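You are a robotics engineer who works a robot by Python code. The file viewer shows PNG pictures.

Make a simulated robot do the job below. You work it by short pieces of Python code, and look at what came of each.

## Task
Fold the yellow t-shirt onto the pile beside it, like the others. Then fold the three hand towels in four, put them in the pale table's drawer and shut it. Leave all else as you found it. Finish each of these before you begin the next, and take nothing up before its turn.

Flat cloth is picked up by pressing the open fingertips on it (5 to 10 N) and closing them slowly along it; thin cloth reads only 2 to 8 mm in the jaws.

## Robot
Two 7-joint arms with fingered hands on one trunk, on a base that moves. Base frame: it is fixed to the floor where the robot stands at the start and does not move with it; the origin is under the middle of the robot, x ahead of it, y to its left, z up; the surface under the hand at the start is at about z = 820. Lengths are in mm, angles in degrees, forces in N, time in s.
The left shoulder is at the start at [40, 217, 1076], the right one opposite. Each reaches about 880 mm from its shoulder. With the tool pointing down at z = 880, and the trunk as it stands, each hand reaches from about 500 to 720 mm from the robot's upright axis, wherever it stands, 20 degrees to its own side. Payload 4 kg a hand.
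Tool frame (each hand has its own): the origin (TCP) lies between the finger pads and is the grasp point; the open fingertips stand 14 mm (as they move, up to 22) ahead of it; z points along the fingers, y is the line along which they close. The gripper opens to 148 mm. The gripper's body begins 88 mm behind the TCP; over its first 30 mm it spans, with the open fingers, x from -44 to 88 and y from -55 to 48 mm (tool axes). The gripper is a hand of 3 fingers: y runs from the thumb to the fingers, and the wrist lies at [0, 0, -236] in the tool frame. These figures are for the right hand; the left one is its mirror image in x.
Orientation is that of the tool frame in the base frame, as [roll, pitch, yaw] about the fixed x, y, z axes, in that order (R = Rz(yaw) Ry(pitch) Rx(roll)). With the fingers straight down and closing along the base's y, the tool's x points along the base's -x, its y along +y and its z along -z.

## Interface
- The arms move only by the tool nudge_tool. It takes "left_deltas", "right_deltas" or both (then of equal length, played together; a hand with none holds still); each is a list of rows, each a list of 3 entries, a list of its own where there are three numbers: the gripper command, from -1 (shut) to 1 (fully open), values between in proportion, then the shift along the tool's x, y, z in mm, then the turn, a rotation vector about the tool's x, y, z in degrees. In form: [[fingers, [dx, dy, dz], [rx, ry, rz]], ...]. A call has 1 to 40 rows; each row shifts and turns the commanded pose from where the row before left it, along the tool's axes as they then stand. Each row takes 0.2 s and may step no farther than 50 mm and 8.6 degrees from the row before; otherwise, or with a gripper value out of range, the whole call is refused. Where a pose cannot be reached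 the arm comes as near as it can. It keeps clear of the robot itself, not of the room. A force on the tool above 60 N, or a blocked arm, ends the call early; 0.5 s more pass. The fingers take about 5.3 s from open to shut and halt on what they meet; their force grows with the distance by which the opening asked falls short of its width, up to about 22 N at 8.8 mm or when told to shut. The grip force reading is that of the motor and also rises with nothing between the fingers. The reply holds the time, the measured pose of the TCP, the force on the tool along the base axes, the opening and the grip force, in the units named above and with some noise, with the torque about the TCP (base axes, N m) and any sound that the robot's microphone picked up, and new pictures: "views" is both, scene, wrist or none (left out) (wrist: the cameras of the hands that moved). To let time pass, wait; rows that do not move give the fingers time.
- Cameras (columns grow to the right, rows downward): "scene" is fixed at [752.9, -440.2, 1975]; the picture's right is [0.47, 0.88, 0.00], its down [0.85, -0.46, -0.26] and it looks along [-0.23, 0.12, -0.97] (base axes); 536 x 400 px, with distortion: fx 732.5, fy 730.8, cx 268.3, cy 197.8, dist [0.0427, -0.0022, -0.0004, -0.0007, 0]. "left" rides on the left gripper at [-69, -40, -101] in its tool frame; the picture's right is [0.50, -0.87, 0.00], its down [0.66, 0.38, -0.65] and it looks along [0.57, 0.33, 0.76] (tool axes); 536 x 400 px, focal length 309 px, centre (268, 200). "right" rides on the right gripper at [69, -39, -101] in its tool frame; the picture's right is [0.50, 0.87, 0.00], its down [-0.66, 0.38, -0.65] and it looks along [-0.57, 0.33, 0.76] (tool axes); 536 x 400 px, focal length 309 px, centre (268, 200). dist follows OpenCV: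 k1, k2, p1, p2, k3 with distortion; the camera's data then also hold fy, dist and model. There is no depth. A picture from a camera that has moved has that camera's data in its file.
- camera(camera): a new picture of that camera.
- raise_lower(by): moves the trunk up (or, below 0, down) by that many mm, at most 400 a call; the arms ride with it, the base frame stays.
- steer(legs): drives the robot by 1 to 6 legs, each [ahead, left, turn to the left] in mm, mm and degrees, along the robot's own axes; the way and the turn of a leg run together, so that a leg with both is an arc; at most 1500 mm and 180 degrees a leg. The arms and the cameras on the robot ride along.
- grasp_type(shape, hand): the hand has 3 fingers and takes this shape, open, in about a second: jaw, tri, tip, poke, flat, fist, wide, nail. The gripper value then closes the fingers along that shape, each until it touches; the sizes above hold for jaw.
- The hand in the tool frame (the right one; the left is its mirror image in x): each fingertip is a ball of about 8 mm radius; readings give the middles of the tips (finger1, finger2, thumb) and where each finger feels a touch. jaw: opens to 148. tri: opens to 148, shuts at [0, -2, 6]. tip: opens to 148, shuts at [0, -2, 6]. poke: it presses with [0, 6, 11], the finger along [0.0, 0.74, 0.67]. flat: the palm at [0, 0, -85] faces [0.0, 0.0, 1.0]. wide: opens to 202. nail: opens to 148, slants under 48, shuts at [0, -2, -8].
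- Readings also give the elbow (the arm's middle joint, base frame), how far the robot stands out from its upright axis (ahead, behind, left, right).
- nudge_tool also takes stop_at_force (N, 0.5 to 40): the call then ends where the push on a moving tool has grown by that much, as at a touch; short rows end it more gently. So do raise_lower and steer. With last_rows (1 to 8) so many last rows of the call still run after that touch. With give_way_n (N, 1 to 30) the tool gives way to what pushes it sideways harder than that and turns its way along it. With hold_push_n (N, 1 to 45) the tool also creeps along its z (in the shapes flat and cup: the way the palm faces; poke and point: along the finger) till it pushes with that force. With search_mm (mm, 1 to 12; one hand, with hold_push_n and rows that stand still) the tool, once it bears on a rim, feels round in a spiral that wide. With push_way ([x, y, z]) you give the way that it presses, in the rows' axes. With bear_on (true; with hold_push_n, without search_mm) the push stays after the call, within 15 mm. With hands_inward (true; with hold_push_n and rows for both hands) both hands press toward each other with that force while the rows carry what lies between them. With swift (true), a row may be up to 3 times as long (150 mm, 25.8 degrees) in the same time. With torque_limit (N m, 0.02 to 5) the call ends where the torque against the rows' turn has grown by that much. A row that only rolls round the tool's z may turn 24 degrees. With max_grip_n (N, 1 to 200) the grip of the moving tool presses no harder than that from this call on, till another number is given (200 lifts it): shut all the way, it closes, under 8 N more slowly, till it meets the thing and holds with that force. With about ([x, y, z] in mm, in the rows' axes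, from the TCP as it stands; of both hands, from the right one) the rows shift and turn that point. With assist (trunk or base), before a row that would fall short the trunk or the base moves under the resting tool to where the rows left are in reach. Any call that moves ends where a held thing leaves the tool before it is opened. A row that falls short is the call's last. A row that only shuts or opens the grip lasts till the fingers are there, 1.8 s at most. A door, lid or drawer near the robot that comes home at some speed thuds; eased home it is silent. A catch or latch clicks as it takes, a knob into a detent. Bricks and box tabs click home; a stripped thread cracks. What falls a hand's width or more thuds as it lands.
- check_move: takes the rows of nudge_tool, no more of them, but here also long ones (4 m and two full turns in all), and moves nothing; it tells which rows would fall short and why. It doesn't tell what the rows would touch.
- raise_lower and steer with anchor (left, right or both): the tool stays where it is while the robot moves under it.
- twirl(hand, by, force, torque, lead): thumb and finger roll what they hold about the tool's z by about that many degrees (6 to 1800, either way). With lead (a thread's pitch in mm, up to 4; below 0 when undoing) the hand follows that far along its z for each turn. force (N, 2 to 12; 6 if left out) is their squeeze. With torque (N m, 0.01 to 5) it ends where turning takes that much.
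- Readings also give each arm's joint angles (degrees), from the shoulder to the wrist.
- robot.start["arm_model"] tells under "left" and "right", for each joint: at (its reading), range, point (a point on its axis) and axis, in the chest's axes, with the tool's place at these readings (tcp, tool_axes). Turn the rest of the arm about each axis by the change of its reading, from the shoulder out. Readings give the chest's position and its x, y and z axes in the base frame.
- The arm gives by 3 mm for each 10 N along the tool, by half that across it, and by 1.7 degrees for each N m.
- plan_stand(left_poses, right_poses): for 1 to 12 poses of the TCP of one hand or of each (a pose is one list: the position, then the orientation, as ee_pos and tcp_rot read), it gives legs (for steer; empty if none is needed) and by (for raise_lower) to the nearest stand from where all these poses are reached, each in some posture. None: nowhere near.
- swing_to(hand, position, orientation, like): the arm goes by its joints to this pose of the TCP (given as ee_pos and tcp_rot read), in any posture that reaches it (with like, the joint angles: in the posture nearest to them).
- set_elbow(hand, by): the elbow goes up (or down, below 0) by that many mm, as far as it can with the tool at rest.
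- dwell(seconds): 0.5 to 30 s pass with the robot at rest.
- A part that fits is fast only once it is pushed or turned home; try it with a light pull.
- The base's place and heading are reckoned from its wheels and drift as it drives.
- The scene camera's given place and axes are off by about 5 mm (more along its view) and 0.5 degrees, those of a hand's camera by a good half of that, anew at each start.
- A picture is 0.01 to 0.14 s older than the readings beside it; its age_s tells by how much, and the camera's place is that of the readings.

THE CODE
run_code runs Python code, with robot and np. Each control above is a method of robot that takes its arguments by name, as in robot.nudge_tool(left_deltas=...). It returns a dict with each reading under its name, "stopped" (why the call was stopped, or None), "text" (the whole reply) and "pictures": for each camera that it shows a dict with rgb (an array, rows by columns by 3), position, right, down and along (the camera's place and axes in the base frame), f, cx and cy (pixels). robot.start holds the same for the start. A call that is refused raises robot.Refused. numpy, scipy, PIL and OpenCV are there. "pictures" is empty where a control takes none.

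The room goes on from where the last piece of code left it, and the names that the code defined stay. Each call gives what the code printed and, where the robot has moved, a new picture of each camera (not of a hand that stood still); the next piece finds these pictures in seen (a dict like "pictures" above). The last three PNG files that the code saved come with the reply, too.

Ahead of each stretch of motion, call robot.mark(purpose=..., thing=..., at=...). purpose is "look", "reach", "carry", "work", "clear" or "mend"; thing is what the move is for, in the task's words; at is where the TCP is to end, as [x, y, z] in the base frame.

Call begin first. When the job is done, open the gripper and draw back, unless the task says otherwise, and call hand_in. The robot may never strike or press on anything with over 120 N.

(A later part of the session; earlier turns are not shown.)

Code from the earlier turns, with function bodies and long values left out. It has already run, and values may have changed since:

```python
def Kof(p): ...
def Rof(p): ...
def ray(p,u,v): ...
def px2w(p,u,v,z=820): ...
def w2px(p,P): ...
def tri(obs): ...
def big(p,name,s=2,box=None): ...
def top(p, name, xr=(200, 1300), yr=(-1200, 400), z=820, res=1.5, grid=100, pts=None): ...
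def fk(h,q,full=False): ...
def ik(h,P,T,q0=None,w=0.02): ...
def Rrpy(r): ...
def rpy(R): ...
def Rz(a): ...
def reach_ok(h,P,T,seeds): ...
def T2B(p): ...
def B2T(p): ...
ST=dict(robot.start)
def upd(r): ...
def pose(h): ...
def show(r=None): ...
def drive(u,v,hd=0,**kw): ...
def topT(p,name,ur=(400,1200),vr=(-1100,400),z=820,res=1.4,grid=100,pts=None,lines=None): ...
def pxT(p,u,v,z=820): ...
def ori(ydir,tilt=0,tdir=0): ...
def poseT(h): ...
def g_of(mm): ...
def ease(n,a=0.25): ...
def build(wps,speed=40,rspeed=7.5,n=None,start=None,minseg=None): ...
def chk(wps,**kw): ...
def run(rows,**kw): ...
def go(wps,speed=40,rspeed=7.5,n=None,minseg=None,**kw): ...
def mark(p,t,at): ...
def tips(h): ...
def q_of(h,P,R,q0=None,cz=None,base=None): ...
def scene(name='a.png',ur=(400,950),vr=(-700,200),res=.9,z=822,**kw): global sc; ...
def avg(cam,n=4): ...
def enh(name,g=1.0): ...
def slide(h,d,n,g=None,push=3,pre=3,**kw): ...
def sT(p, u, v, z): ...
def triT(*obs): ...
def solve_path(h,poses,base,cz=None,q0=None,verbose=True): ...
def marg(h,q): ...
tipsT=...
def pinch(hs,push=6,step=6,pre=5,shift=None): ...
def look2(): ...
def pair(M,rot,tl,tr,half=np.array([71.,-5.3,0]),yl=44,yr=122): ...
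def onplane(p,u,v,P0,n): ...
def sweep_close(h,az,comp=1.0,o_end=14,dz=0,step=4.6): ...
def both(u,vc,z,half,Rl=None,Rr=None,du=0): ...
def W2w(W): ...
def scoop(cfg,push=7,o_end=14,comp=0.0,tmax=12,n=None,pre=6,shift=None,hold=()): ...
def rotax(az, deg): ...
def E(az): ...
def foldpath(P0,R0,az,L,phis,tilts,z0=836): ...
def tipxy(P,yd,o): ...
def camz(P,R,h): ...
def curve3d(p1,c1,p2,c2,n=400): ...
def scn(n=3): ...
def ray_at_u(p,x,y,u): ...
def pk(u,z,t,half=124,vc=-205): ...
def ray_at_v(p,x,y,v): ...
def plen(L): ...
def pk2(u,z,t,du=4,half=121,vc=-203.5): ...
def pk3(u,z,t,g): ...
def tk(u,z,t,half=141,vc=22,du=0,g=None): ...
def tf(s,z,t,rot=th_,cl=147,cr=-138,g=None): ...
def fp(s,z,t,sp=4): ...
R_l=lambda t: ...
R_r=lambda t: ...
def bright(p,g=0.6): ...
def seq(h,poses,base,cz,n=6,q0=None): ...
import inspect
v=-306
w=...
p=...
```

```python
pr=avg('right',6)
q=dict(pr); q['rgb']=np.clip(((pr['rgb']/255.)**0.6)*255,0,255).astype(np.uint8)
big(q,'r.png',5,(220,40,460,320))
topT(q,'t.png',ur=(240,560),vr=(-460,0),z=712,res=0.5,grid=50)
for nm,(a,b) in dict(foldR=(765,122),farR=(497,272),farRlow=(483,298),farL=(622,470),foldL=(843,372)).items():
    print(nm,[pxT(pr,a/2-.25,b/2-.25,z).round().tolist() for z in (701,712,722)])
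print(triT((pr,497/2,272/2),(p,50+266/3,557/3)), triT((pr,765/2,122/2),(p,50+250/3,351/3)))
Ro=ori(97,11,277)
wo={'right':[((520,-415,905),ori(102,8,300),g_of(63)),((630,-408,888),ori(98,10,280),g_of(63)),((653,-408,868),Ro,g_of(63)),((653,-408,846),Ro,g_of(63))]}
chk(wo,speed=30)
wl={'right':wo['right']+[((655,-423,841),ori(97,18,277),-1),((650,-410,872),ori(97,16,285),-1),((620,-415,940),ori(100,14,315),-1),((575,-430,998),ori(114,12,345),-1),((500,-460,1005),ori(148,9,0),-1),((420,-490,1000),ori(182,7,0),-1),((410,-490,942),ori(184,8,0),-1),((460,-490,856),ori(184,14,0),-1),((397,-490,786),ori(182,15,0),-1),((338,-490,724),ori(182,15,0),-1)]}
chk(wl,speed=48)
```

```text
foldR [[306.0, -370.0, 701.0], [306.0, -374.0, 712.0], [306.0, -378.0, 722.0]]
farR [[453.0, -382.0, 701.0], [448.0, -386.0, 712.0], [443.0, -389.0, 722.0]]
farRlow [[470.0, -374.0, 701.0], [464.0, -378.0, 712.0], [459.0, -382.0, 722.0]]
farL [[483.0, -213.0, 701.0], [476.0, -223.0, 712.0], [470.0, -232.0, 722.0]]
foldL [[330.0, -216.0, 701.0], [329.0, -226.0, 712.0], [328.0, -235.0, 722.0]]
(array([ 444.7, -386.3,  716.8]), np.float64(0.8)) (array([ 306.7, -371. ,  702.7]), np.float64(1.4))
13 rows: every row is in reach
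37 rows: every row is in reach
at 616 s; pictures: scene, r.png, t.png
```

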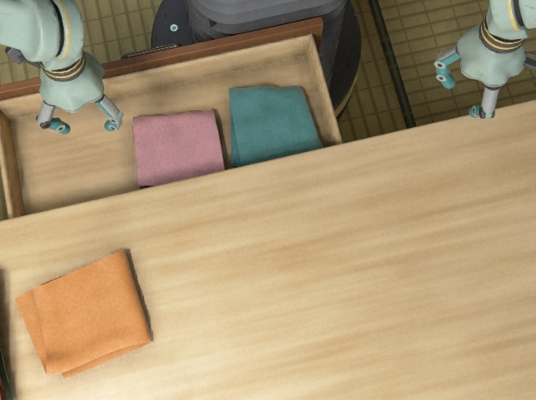

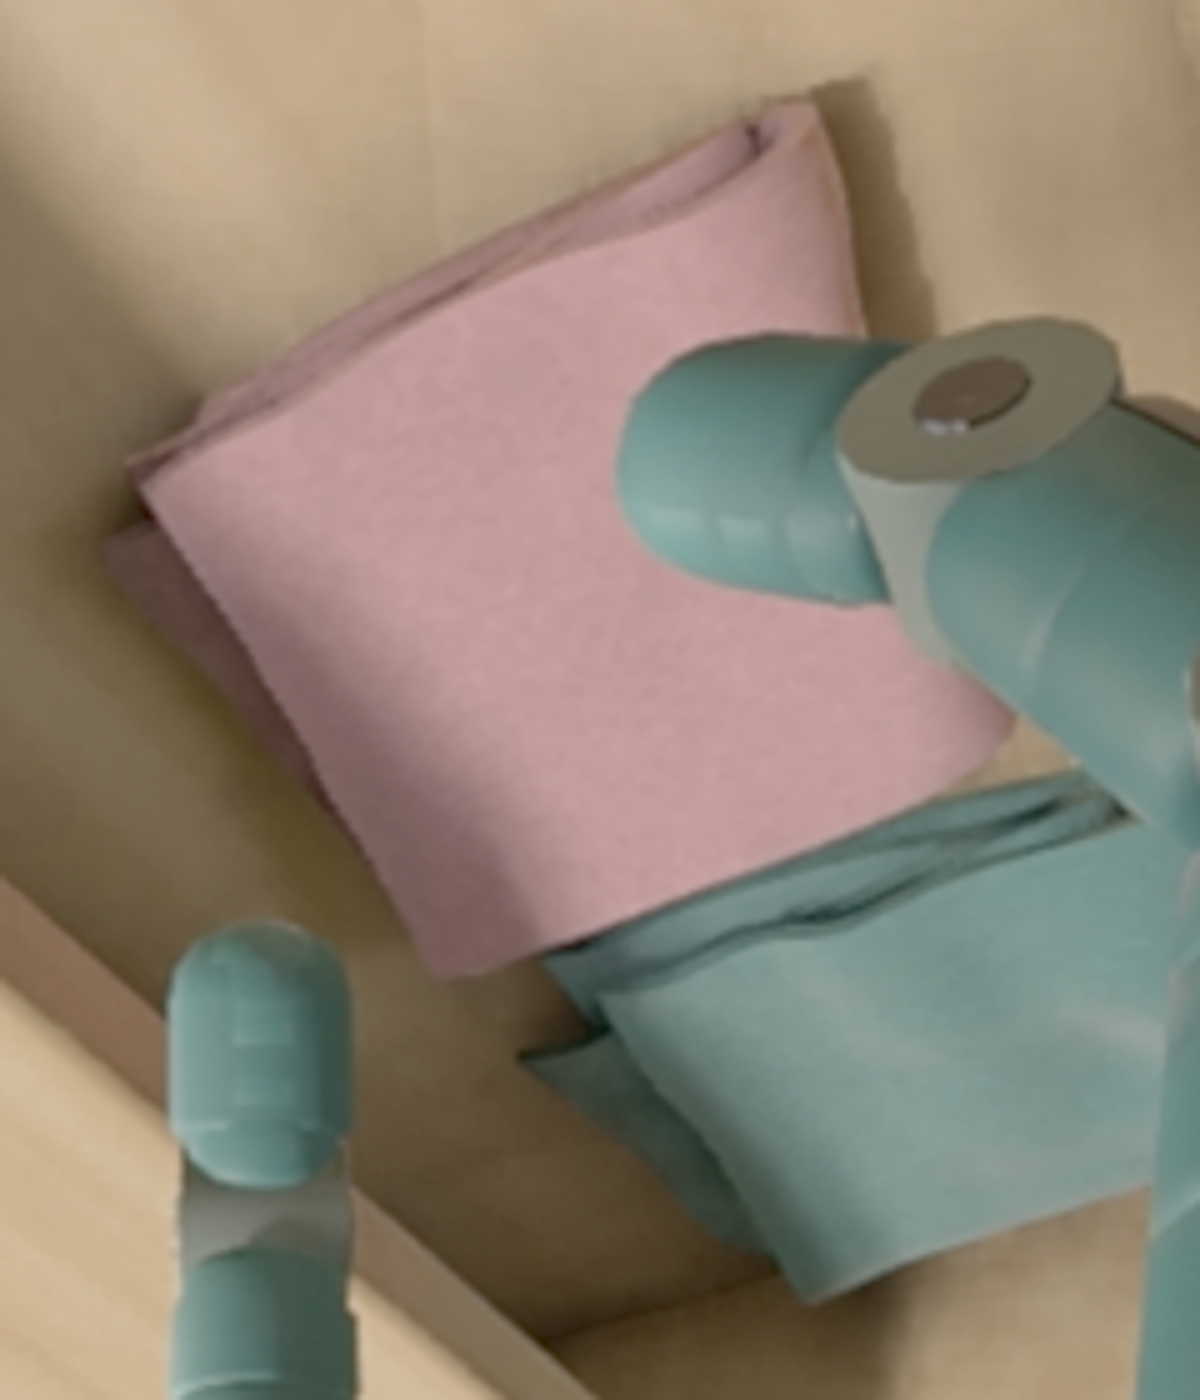

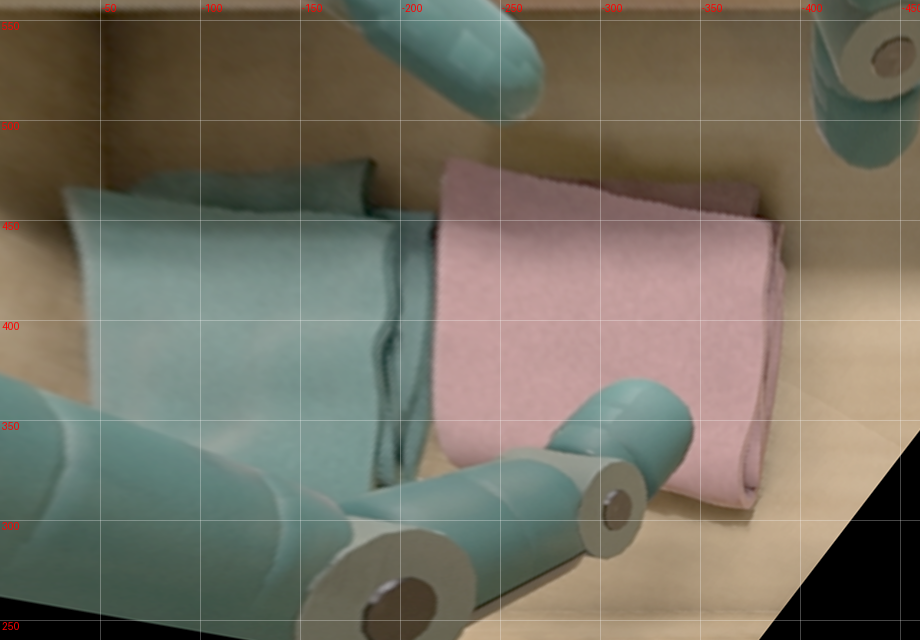

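```python
Ro=ori(96,11,276)
mark('reach','orange towel',(654,-408,846))
wo={'right':[((520,-415,905),ori(102,8,300),g_of(63)),((630,-408,888),ori(97,10,280),g_of(63)),((654,-408,868),Ro,g_of(63)),((654,-408,846),Ro,g_of(63))]}
r=go(wo,speed=26); show(r); print(tipsT('right'))
p=scn(3); big(p,'s.png',4,(0,210,200,390))
```

```text
t 619.8 robot uv [-22.6 -70. ] hd 0.4 chest z 1070.8
left uvz [485.7 155.7 948.5] ydir 170.7 z [0.09, -0.01, -1.0] open 51.5 gf 0.1 F [-0.5  0.2  0.2] q [110, 43, -98, 102, -114, 109, 14]
right uvz [ 654.  -406.9  845.7] ydir 96.0 z [0.02, -0.19, -0.98] open 62.1 gf 0.1 F [0.3 0.5 2.8] q [91, 24, -90, 38, -137, 113, 61]
[[ 617.5 -391.6  837.1]
 [ 686.  -385.6  836.5]
 [ 657.9 -447.3  847.1]]
at 620 s; pictures: scene, right, s.png
```

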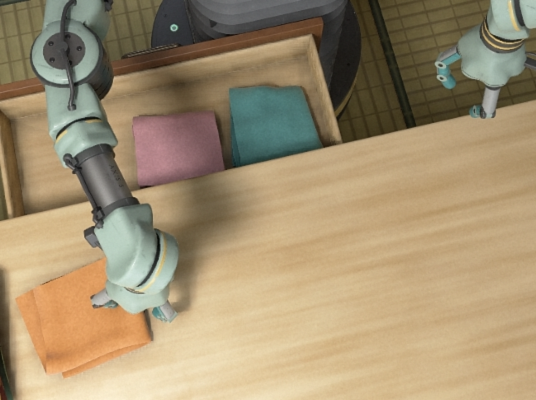

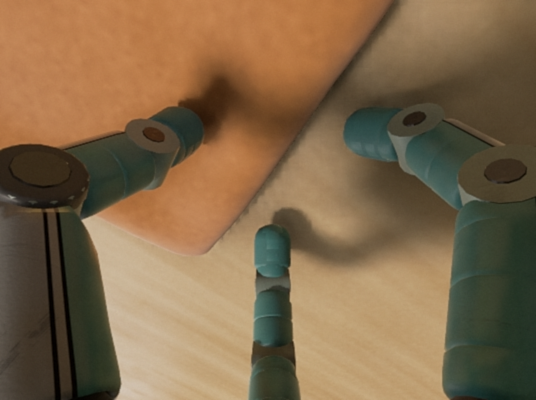

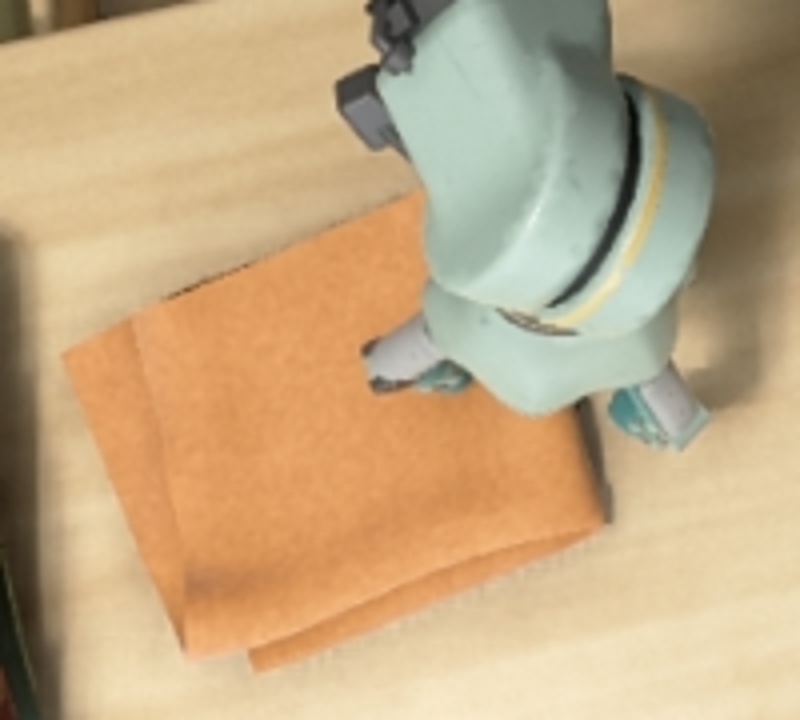

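```python
r=scoop({'right':(96,11,276)},push=6,comp=0.7,tmax=18,o_end=20,pre=5,shift={'right':(0,-1,-4)}); show(r); print(tipsT('right'))
p=scn(3); big(p,'s.png',4,(0,210,200,390))
```

```text
t 623.5 robot uv [-22.6 -70. ] hd 0.4 chest z 1070.9
left uvz [485.5 156.1 948.6] ydir 170.7 z [0.09, -0.01, -1.0] open 51.5 gf 0.1 F [-0.2  0.5  0. ] q [110, 43, -98, 102, -114, 109, 14]
right uvz [ 655.8 -423.5  838.6] ydir 96.0 z [0.03, -0.31, -0.95] open 24.8 gf 22.7 F [0.2 2.3 5.1] q [91, 24, -94, 40, -141, 111, 65]
[[ 645.9 -419.6  835.3]
 [ 664.4 -418.7  836.3]
 [ 657.1 -438.9  841. ]]
at 624 s; pictures: scene, right, s.png
```

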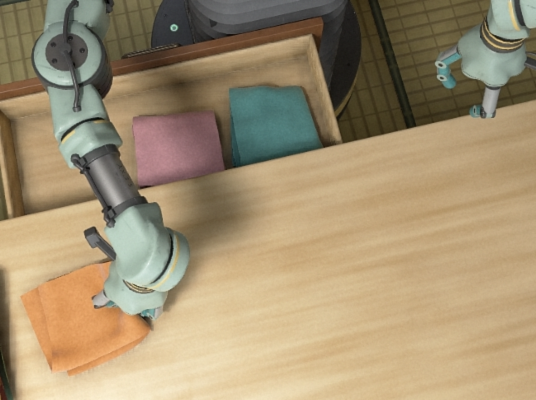

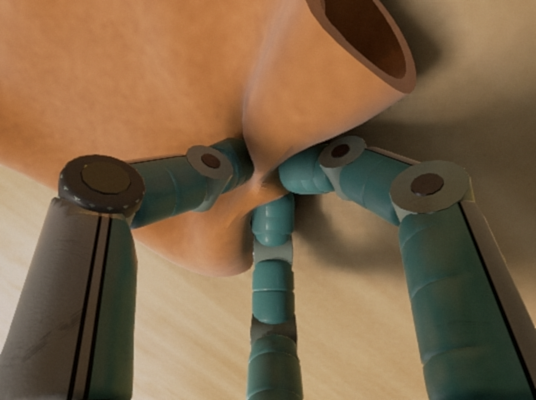

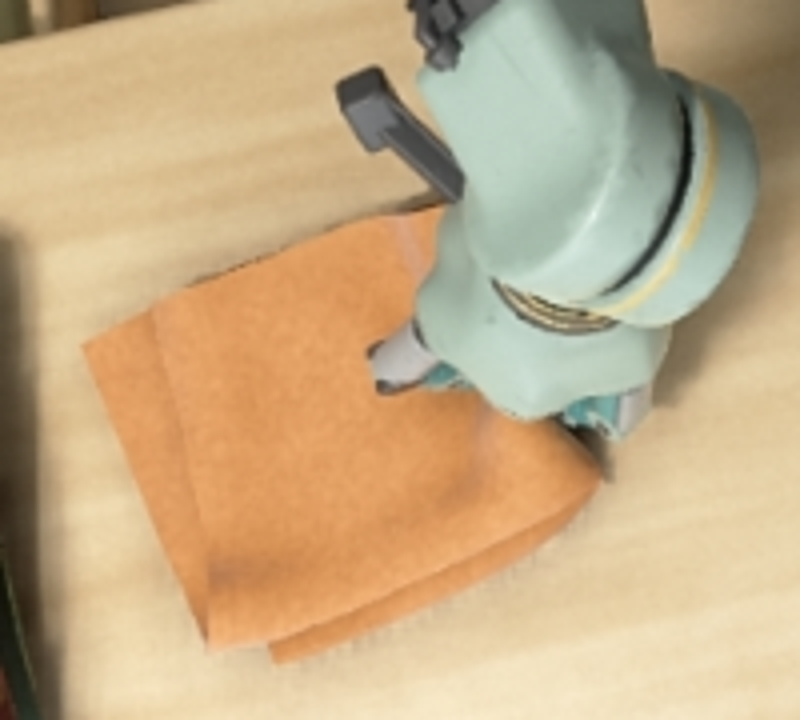

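```python
wl={'right':[((651,-411,872),ori(96,16,285),-1),((620,-414,942),ori(99,14,315),-1),((572,-425,1004),ori(112,12,345),-1),((495,-455,1014),ori(148,9,0),-1),((415,-486,1008),ori(184,7,0),-1)]}
if chk(wl,speed=26,rspeed=6.5):
    mark('carry','orange towel',(338,-490,724))
    r=go(wl,speed=26,rspeed=6.5); show(r)
    p=scn(3); big(p,'s.png',4,(0,60,200,260))
```

```text
23 rows: every row is in reach
t 629.4 robot uv [-22.6 -70. ] hd 0.4 chest z 1070.8
left uvz [485.7 154.8 948.7] ydir 170.7 z [0.09, -0.01, -1.0] open 51.5 gf 0.0 F [-0.3  0.4  0.2] q [110, 43, -98, 102, -114, 109, 13]
right uvz [ 415.5 -487.2 1006.2] ydir -175.8 z [0.12, 0.0, -0.99] open 23.7 gf 21.8 F [0.4 0.1 0.4] q [123, 70, -100, 104, -123, 127, -14]
at 630 s; pictures: scene, right, s.png
```

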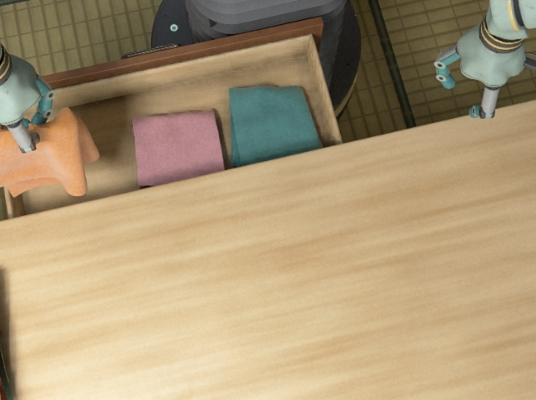

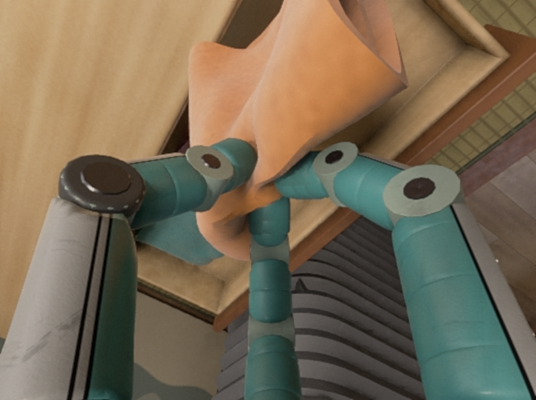

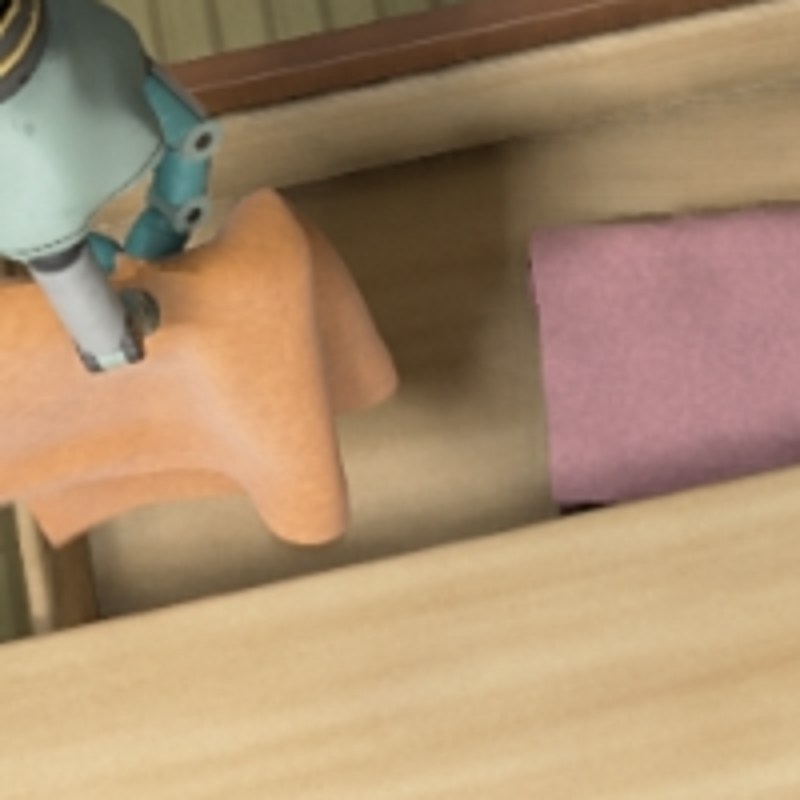

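```python
p=scn(4); big(p,'s.png',4,(0,60,200,260))
pr=avg('right',4); big(pr,'r.png',2)
for nm,(a,b),zs in [('bl tip',(310,546),(850,880)),('bl side',(348,520),(850,880)),('bl2',(398,385),(850,880)),('tl',(270,190),(970,990)),('br low',(57,547),(820,850)),('br',(0,503),(850,880)),('mid',(200,472),(850,880))]:
    print(nm,[pxT(p,a/4-0.37,60+b/4-0.37,z).round().tolist() for z in zs])
print('tr',[pxT(pr,408,85,z).round().tolist() for z in (960,980,1000)])
print(triT((p,310/4,60+546/4),(pr,197,45)))
print('wall', pxT(p,100/4,60+615/4,698), pxT(p,50/4,60+625/4,773))
```

```text
bl tip [[481.0, -468.0, 850.0], [491.0, -462.0, 880.0]]
bl side [[474.0, -452.0, 850.0], [484.0, -446.0, 880.0]]
bl2 [[423.0, -423.0, 850.0], [434.0, -418.0, 880.0]]
tl [[383.0, -436.0, 970.0], [392.0, -432.0, 990.0]]
br low [[448.0, -573.0, 820.0], [458.0, -565.0, 850.0]]
br [[435.0, -584.0, 850.0], [446.0, -575.0, 880.0]]
mid [[441.0, -505.0, 850.0], [451.0, -498.0, 880.0]]
tr [[381.0, -546.0, 960.0], [390.0, -547.0, 980.0], [399.0, -548.0, 1000.0]]
(array([ 485.6, -467.5,  857.1]), np.float64(2.7))
wall [ 443.  -593.8  698. ] [ 466.  -594.1  773. ]
at 630 s; pictures: s.png, r.png
```

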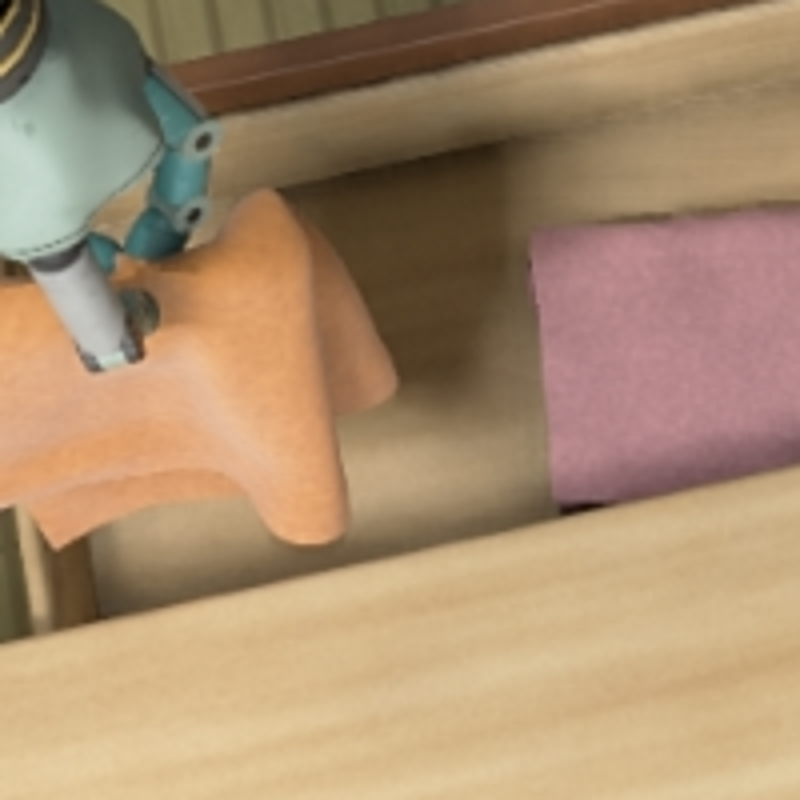

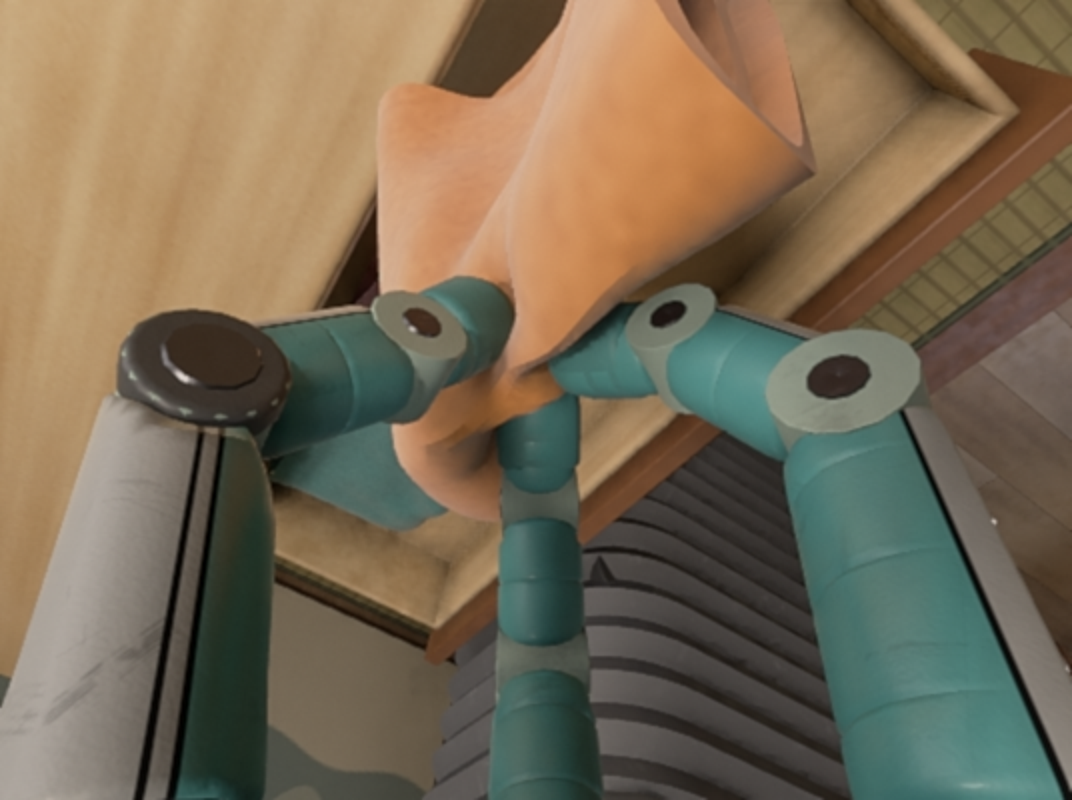

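```python
v=-469
w={'right':[((408,v-4,982),ori(186,7,0),-1),((411,v,945),ori(187,9,0),-1),((453,v,892),ori(187,13,0),-1),((455,v,858),ori(187,15,0),-1),((432,v-2,825),ori(186,15,0),-1),((395,v-4,786),ori(185,15,0),-1),((359,v-6,750),ori(184,15,0),-1),((336,v-8,724),ori(184,15,0),-1)]}
if chk(w,speed=16):
    r=go(w,speed=16); show(r)
    p=scn(3); big(p,'s.png',4,(0,60,240,240))
```

```text
27 rows: every row is in reach
t 636.1 robot uv [-22.6 -70. ] hd 0.4 chest z 1070.9
left uvz [485.6 154.8 948.8] ydir 170.7 z [0.09, -0.01, -1.0] open 51.5 gf 0.0 F [-0.4  0.3  0.2] q [110, 43, -98, 102, -114, 109, 13]
right uvz [ 335.9 -476.5  723.5] ydir -175.9 z [0.26, 0.0, -0.97] open 20.9 gf 21.8 F [1.2 0.  1.9] q [78, 86, -104, 130, -140, 72, 29]
at 636 s; pictures: scene, right, s.png
```

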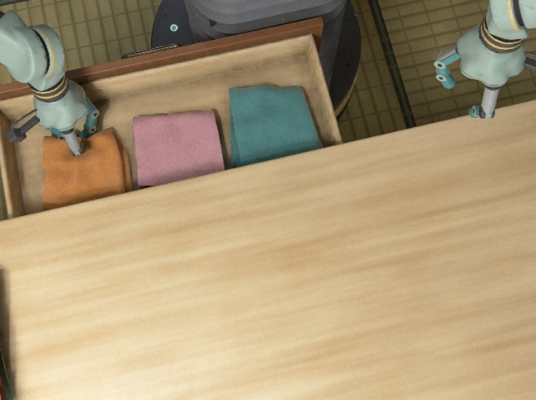

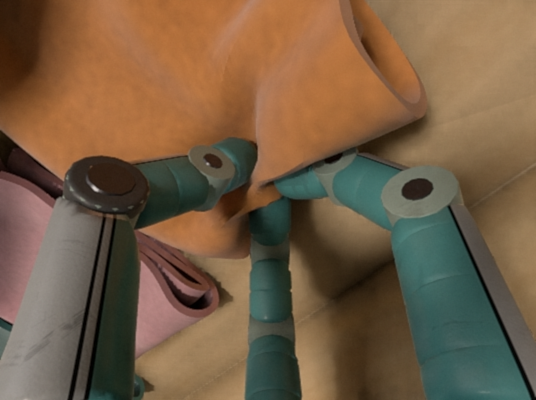

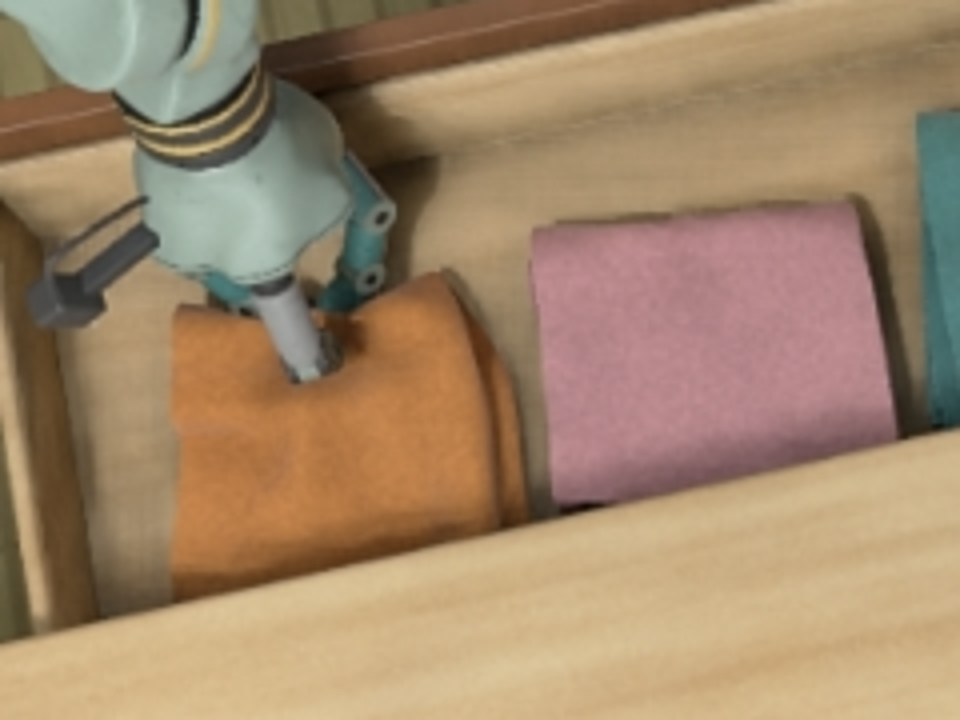

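```python
pr=avg('right',6)
q=dict(pr); q['rgb']=np.clip(((pr['rgb']/255.)**0.65)*255,0,255).astype(np.uint8)
big(q,'r.png',2)
topT(q,'t.png',ur=(260,560),vr=(-620,-300),z=714,res=0.5,grid=50)
topT(p,'d.png',ur=(240,470),vr=(-620,-200),z=714,res=0.45,grid=50)
```

```text
at 636 s; pictures: r.png, t.png, d.png
```

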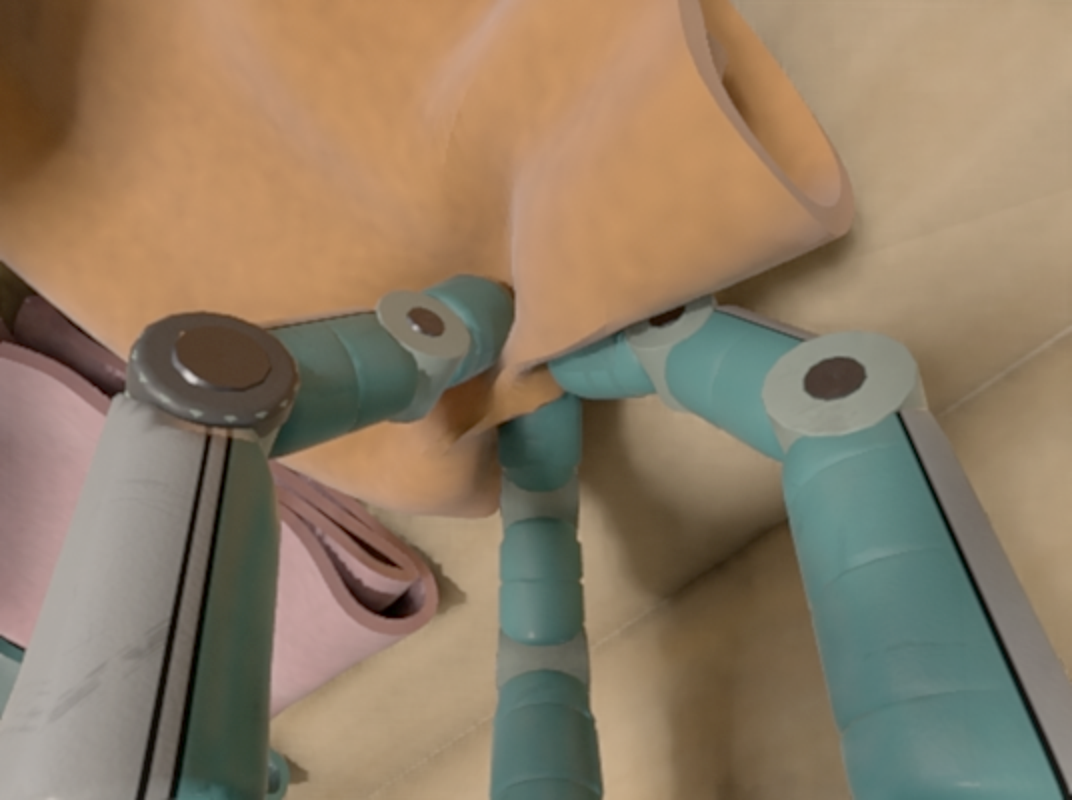

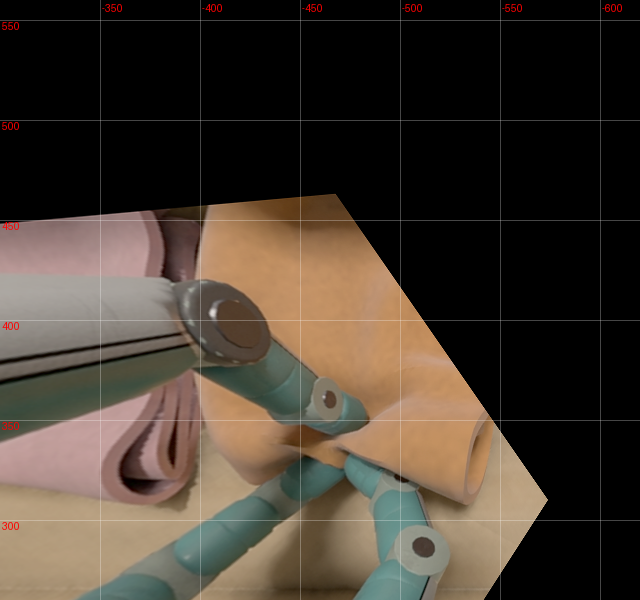

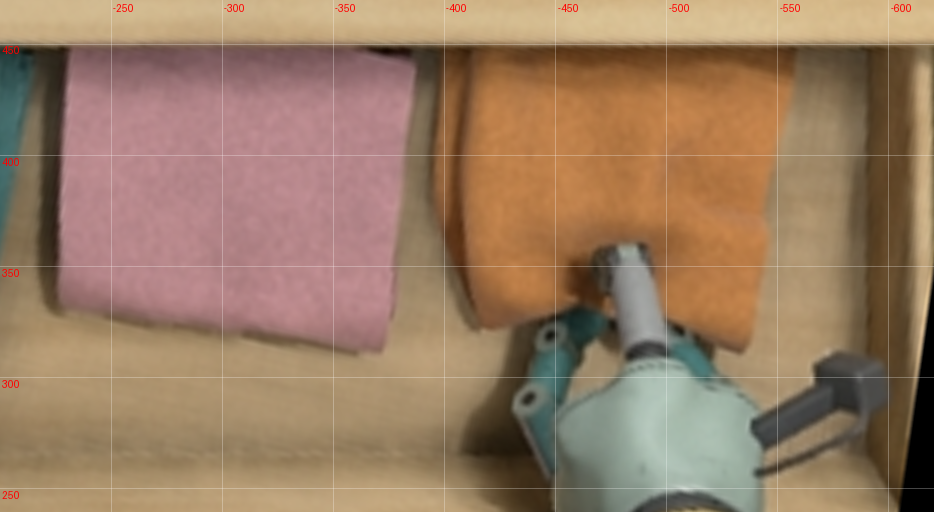

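```python
mark('clear','orange towel',(345,-575,895))
w={'right':[((326,-477,728),ori(184,12,0),g_of(52))]}
r=go(w,n=9)
w={'right':[((329,-477,774),ori(184,10,0),g_of(52)),((335,-510,855),ori(152,8,0),g_of(52)),((345,-575,897),ori(115,6,330),g_of(52))]}
if chk(w,speed=30):
    r=go(w,speed=30); show(r)
    p=scn(3); big(p,'s.png',3,(0,0,360,240))
    pr=avg('right',5)
    q=dict(pr); q['rgb']=np.clip(((pr['rgb']/255.)**0.65)*255,0,255).astype(np.uint8)
    big(q,'r.png',2)
    topT(q,'t.png',ur=(240,560),vr=(-620,-100),z=712,res=0.5,grid=50)
```

```text
13 rows: every row is in reach
t 641.2 robot uv [-22.6 -70. ] hd 0.4 chest z 1070.8
left uvz [485.6 154.7 948.8] ydir 170.7 z [0.09, -0.01, -1.0] open 51.5 gf 0.0 F [-0.1  0.4 -0.1] q [110, 43, -98, 102, -114, 109, 13]
right uvz [ 345.2 -574.6  897.4] ydir 114.4 z [0.08, -0.06, -0.99] open 52.0 gf 0.0 F [0.3 0.6 0.8] q [94, 88, -82, 113, -132, 121, 48]
at 641 s; pictures: scene, right, s.png, r.png, t.png
```

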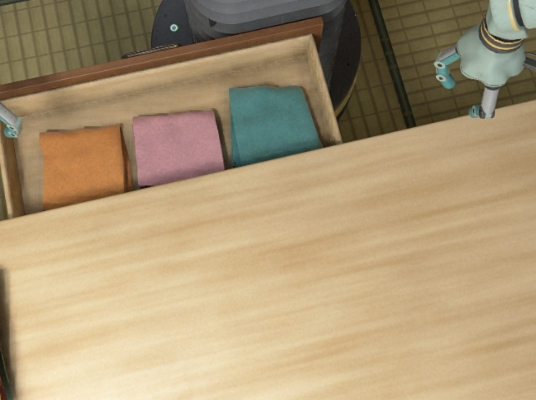

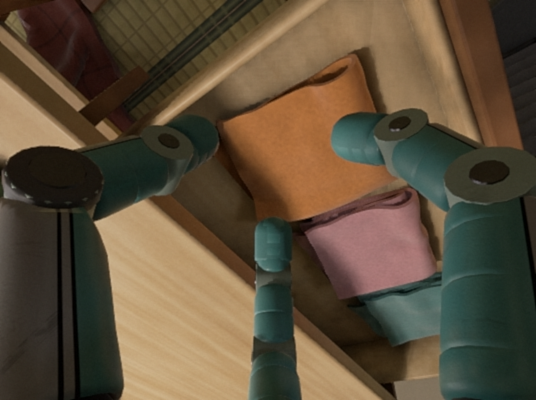

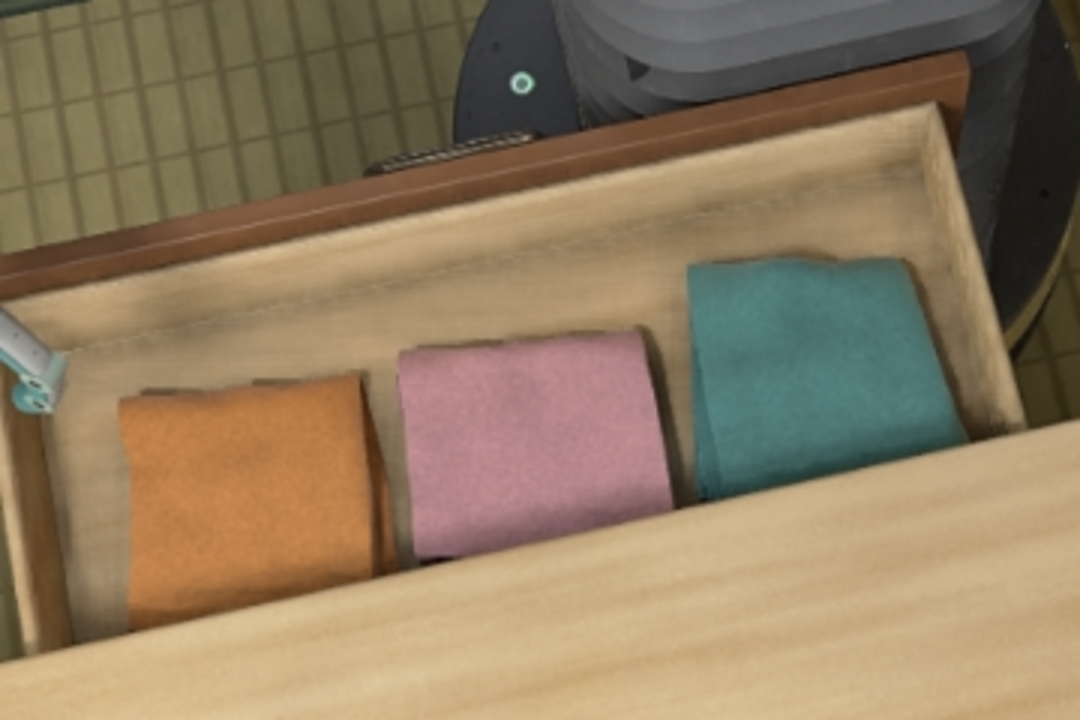

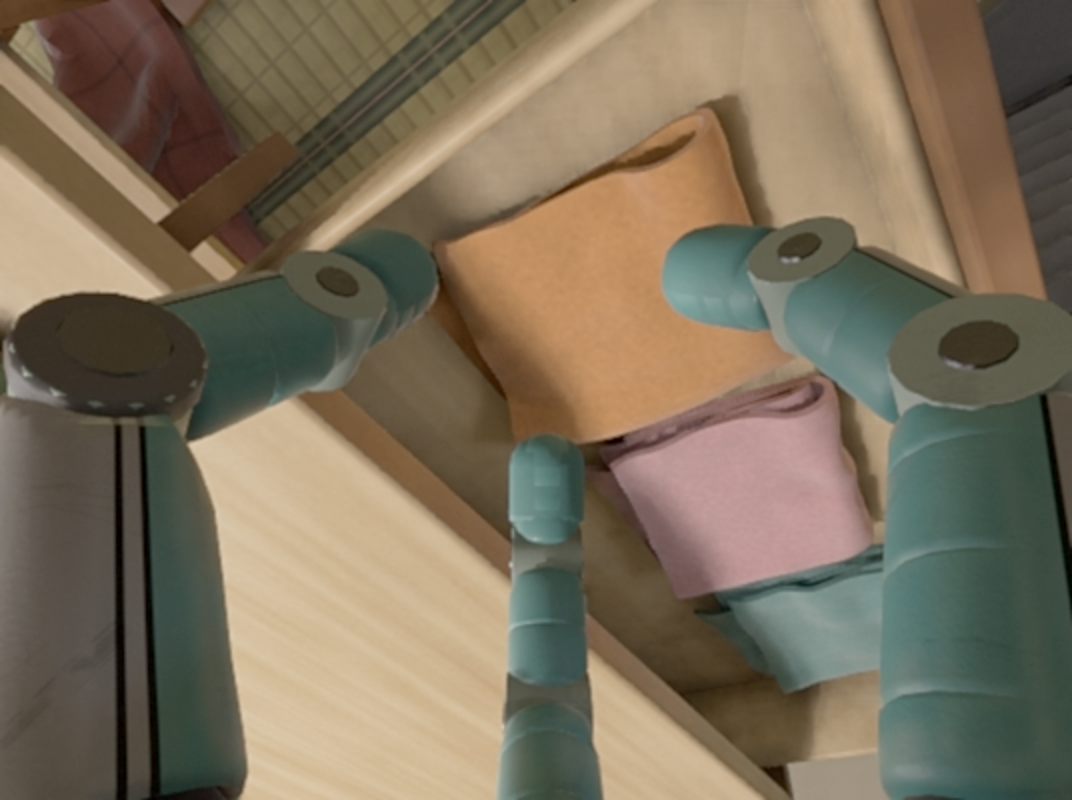

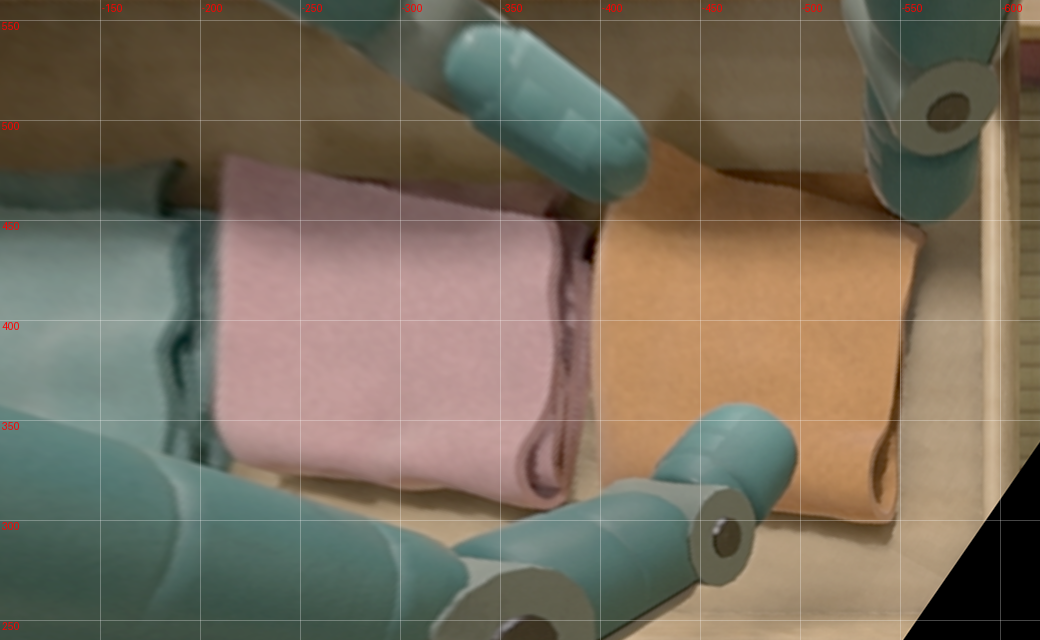

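```python
print([ (j['range']) for j in robot.start['arm_model']['right']['joints']] if 'joints' in robot.start['arm_model']['right'] else robot.start['arm_model']['right'].keys())
print(B2T(ST['right_elbow']))
mark('reach','drawer',(205,-405,745))
r=drive(-160,-72,0); show(r); print(B2T(ST['right_elbow']))
p=scn(3); big(p,'s.png',2)
pr=avg('right',4); big(pr,'r.png',2)
```

```text
dict_keys(['at', 'range', 'point', 'axis', 'slides', 'tcp', 'tool_axes'])
[  63.1 -650.3 1079. ]
t 643.3 robot uv [-159.4  -74.6] hd 0.1 chest z 1070.8
left uvz [351.2 149.7 948.3] ydir 170.4 z [0.08, -0.01, -1.0] open 51.5 gf 0.0 F [-0.6  0.4  0.1] q [110, 43, -98, 102, -114, 109, 13]
right uvz [ 206.6 -578.5  897. ] ydir 114.3 z [0.08, -0.06, -1.0] open 52.0 gf 0.1 F [-0.1  0.8  1.9] q [94, 88, -82, 113, -132, 121, 48]
[ -77.1 -651.9 1079. ]
at 643 s; pictures: scene, right, left, s.png, r.png
```

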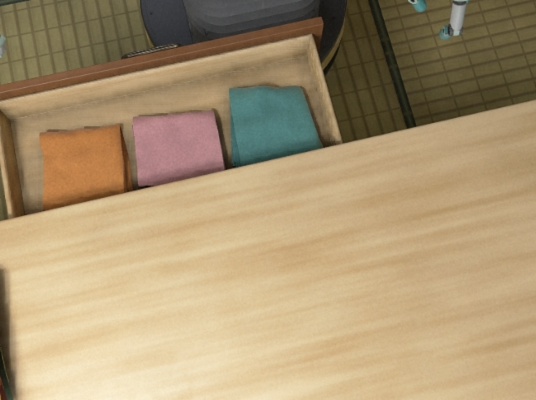

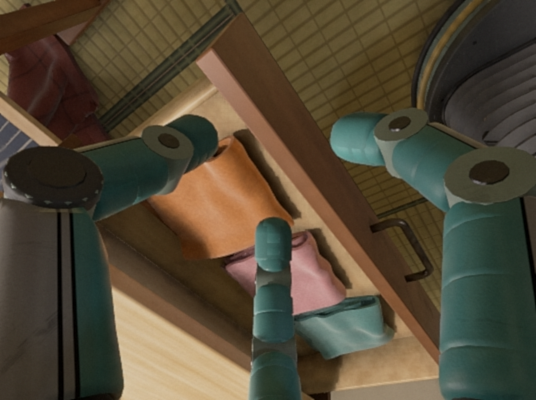

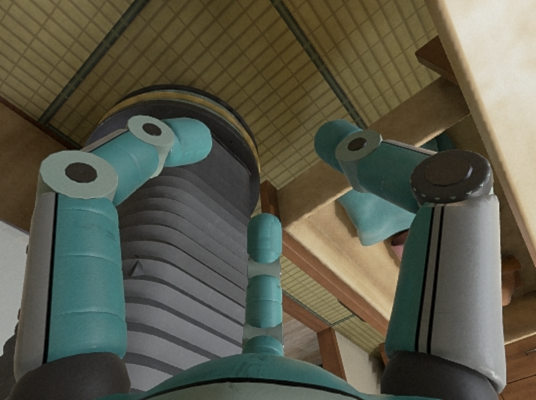

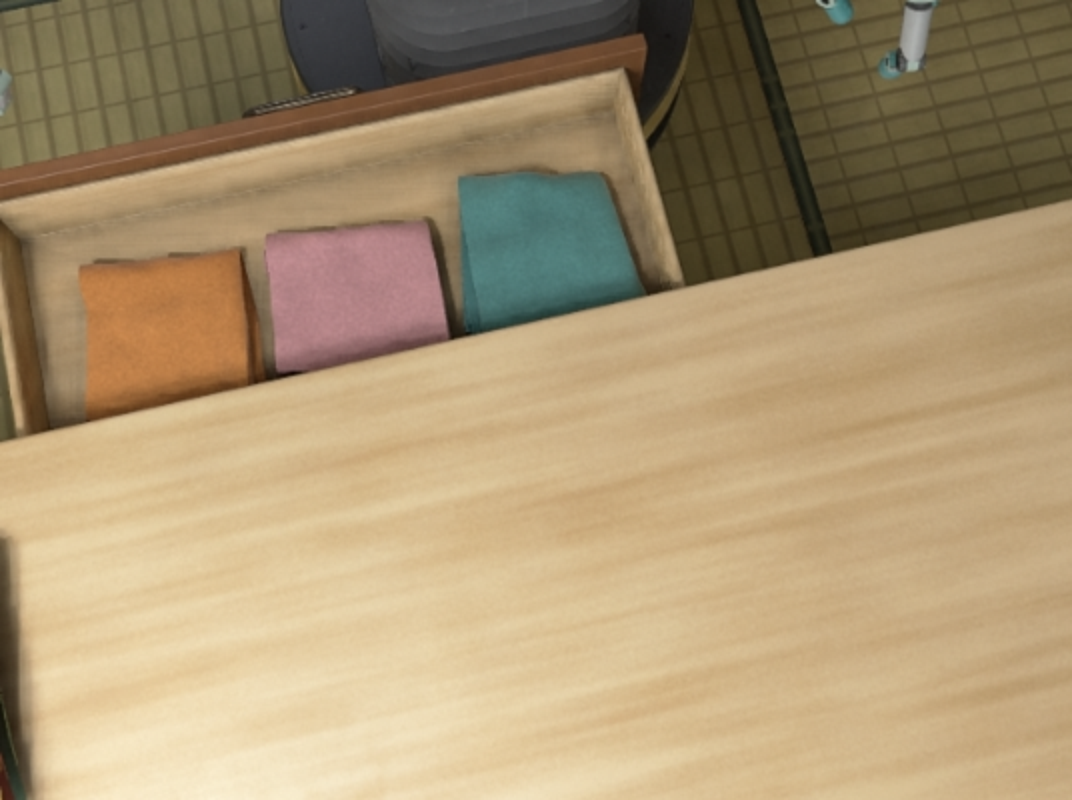

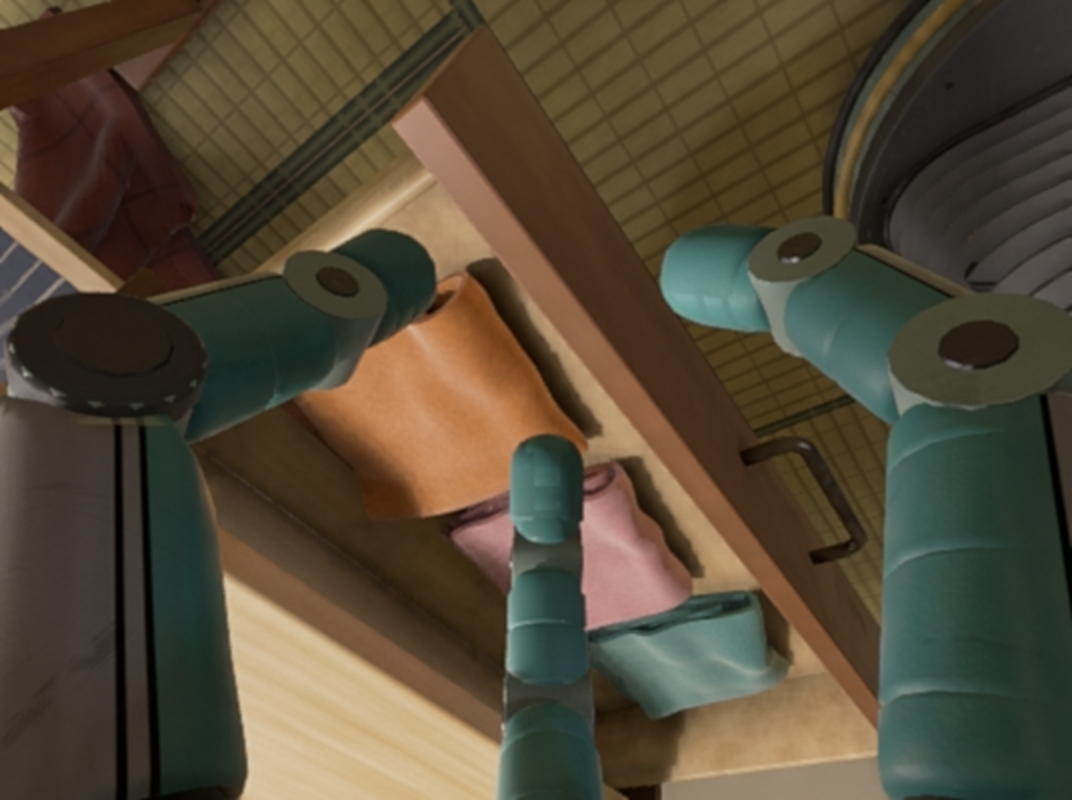

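```python
print(robot.start['arm_model']['right']['range'])
print('top outer edge',[pxT(pr,a/2-.25,b/2-.25,790).round().tolist() for a,b in [(424,95),(650,400),(870,690)]])
print('handle feet',[pxT(pr,a/2-.25,b/2-.25,730).round().tolist() for a,b in [(742,457),(812,556),(805,446),(858,540)]])
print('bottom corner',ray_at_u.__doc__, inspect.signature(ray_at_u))
print(ray_at_u(pr,483/2,25/2,234))
Rq=ori(120,35,0)
w={'right':[((180,-510,860),ori(117,18,0),-1),((178,-440,790),ori(120,30,0),-1),((190,-425,738),Rq,-1)]}
chk(w,speed=25)
w2={'right':w['right']+[((215,-425,738),Rq,-1),((470,-425,738),ori(120,48,0),-1)]}
chk(w2,speed=25)
```

```text
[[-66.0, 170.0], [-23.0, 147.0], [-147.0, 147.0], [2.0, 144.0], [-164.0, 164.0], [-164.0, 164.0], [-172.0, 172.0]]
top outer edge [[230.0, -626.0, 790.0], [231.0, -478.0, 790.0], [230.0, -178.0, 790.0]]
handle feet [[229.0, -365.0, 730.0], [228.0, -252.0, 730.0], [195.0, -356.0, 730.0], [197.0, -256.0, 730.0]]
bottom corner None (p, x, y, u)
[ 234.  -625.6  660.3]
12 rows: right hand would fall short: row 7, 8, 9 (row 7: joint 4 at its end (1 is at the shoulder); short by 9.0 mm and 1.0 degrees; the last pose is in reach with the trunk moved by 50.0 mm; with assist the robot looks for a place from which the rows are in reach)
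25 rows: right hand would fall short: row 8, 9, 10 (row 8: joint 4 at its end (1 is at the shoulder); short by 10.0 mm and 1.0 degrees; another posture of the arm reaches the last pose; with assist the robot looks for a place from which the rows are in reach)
at 643 s; pictures: scene
```

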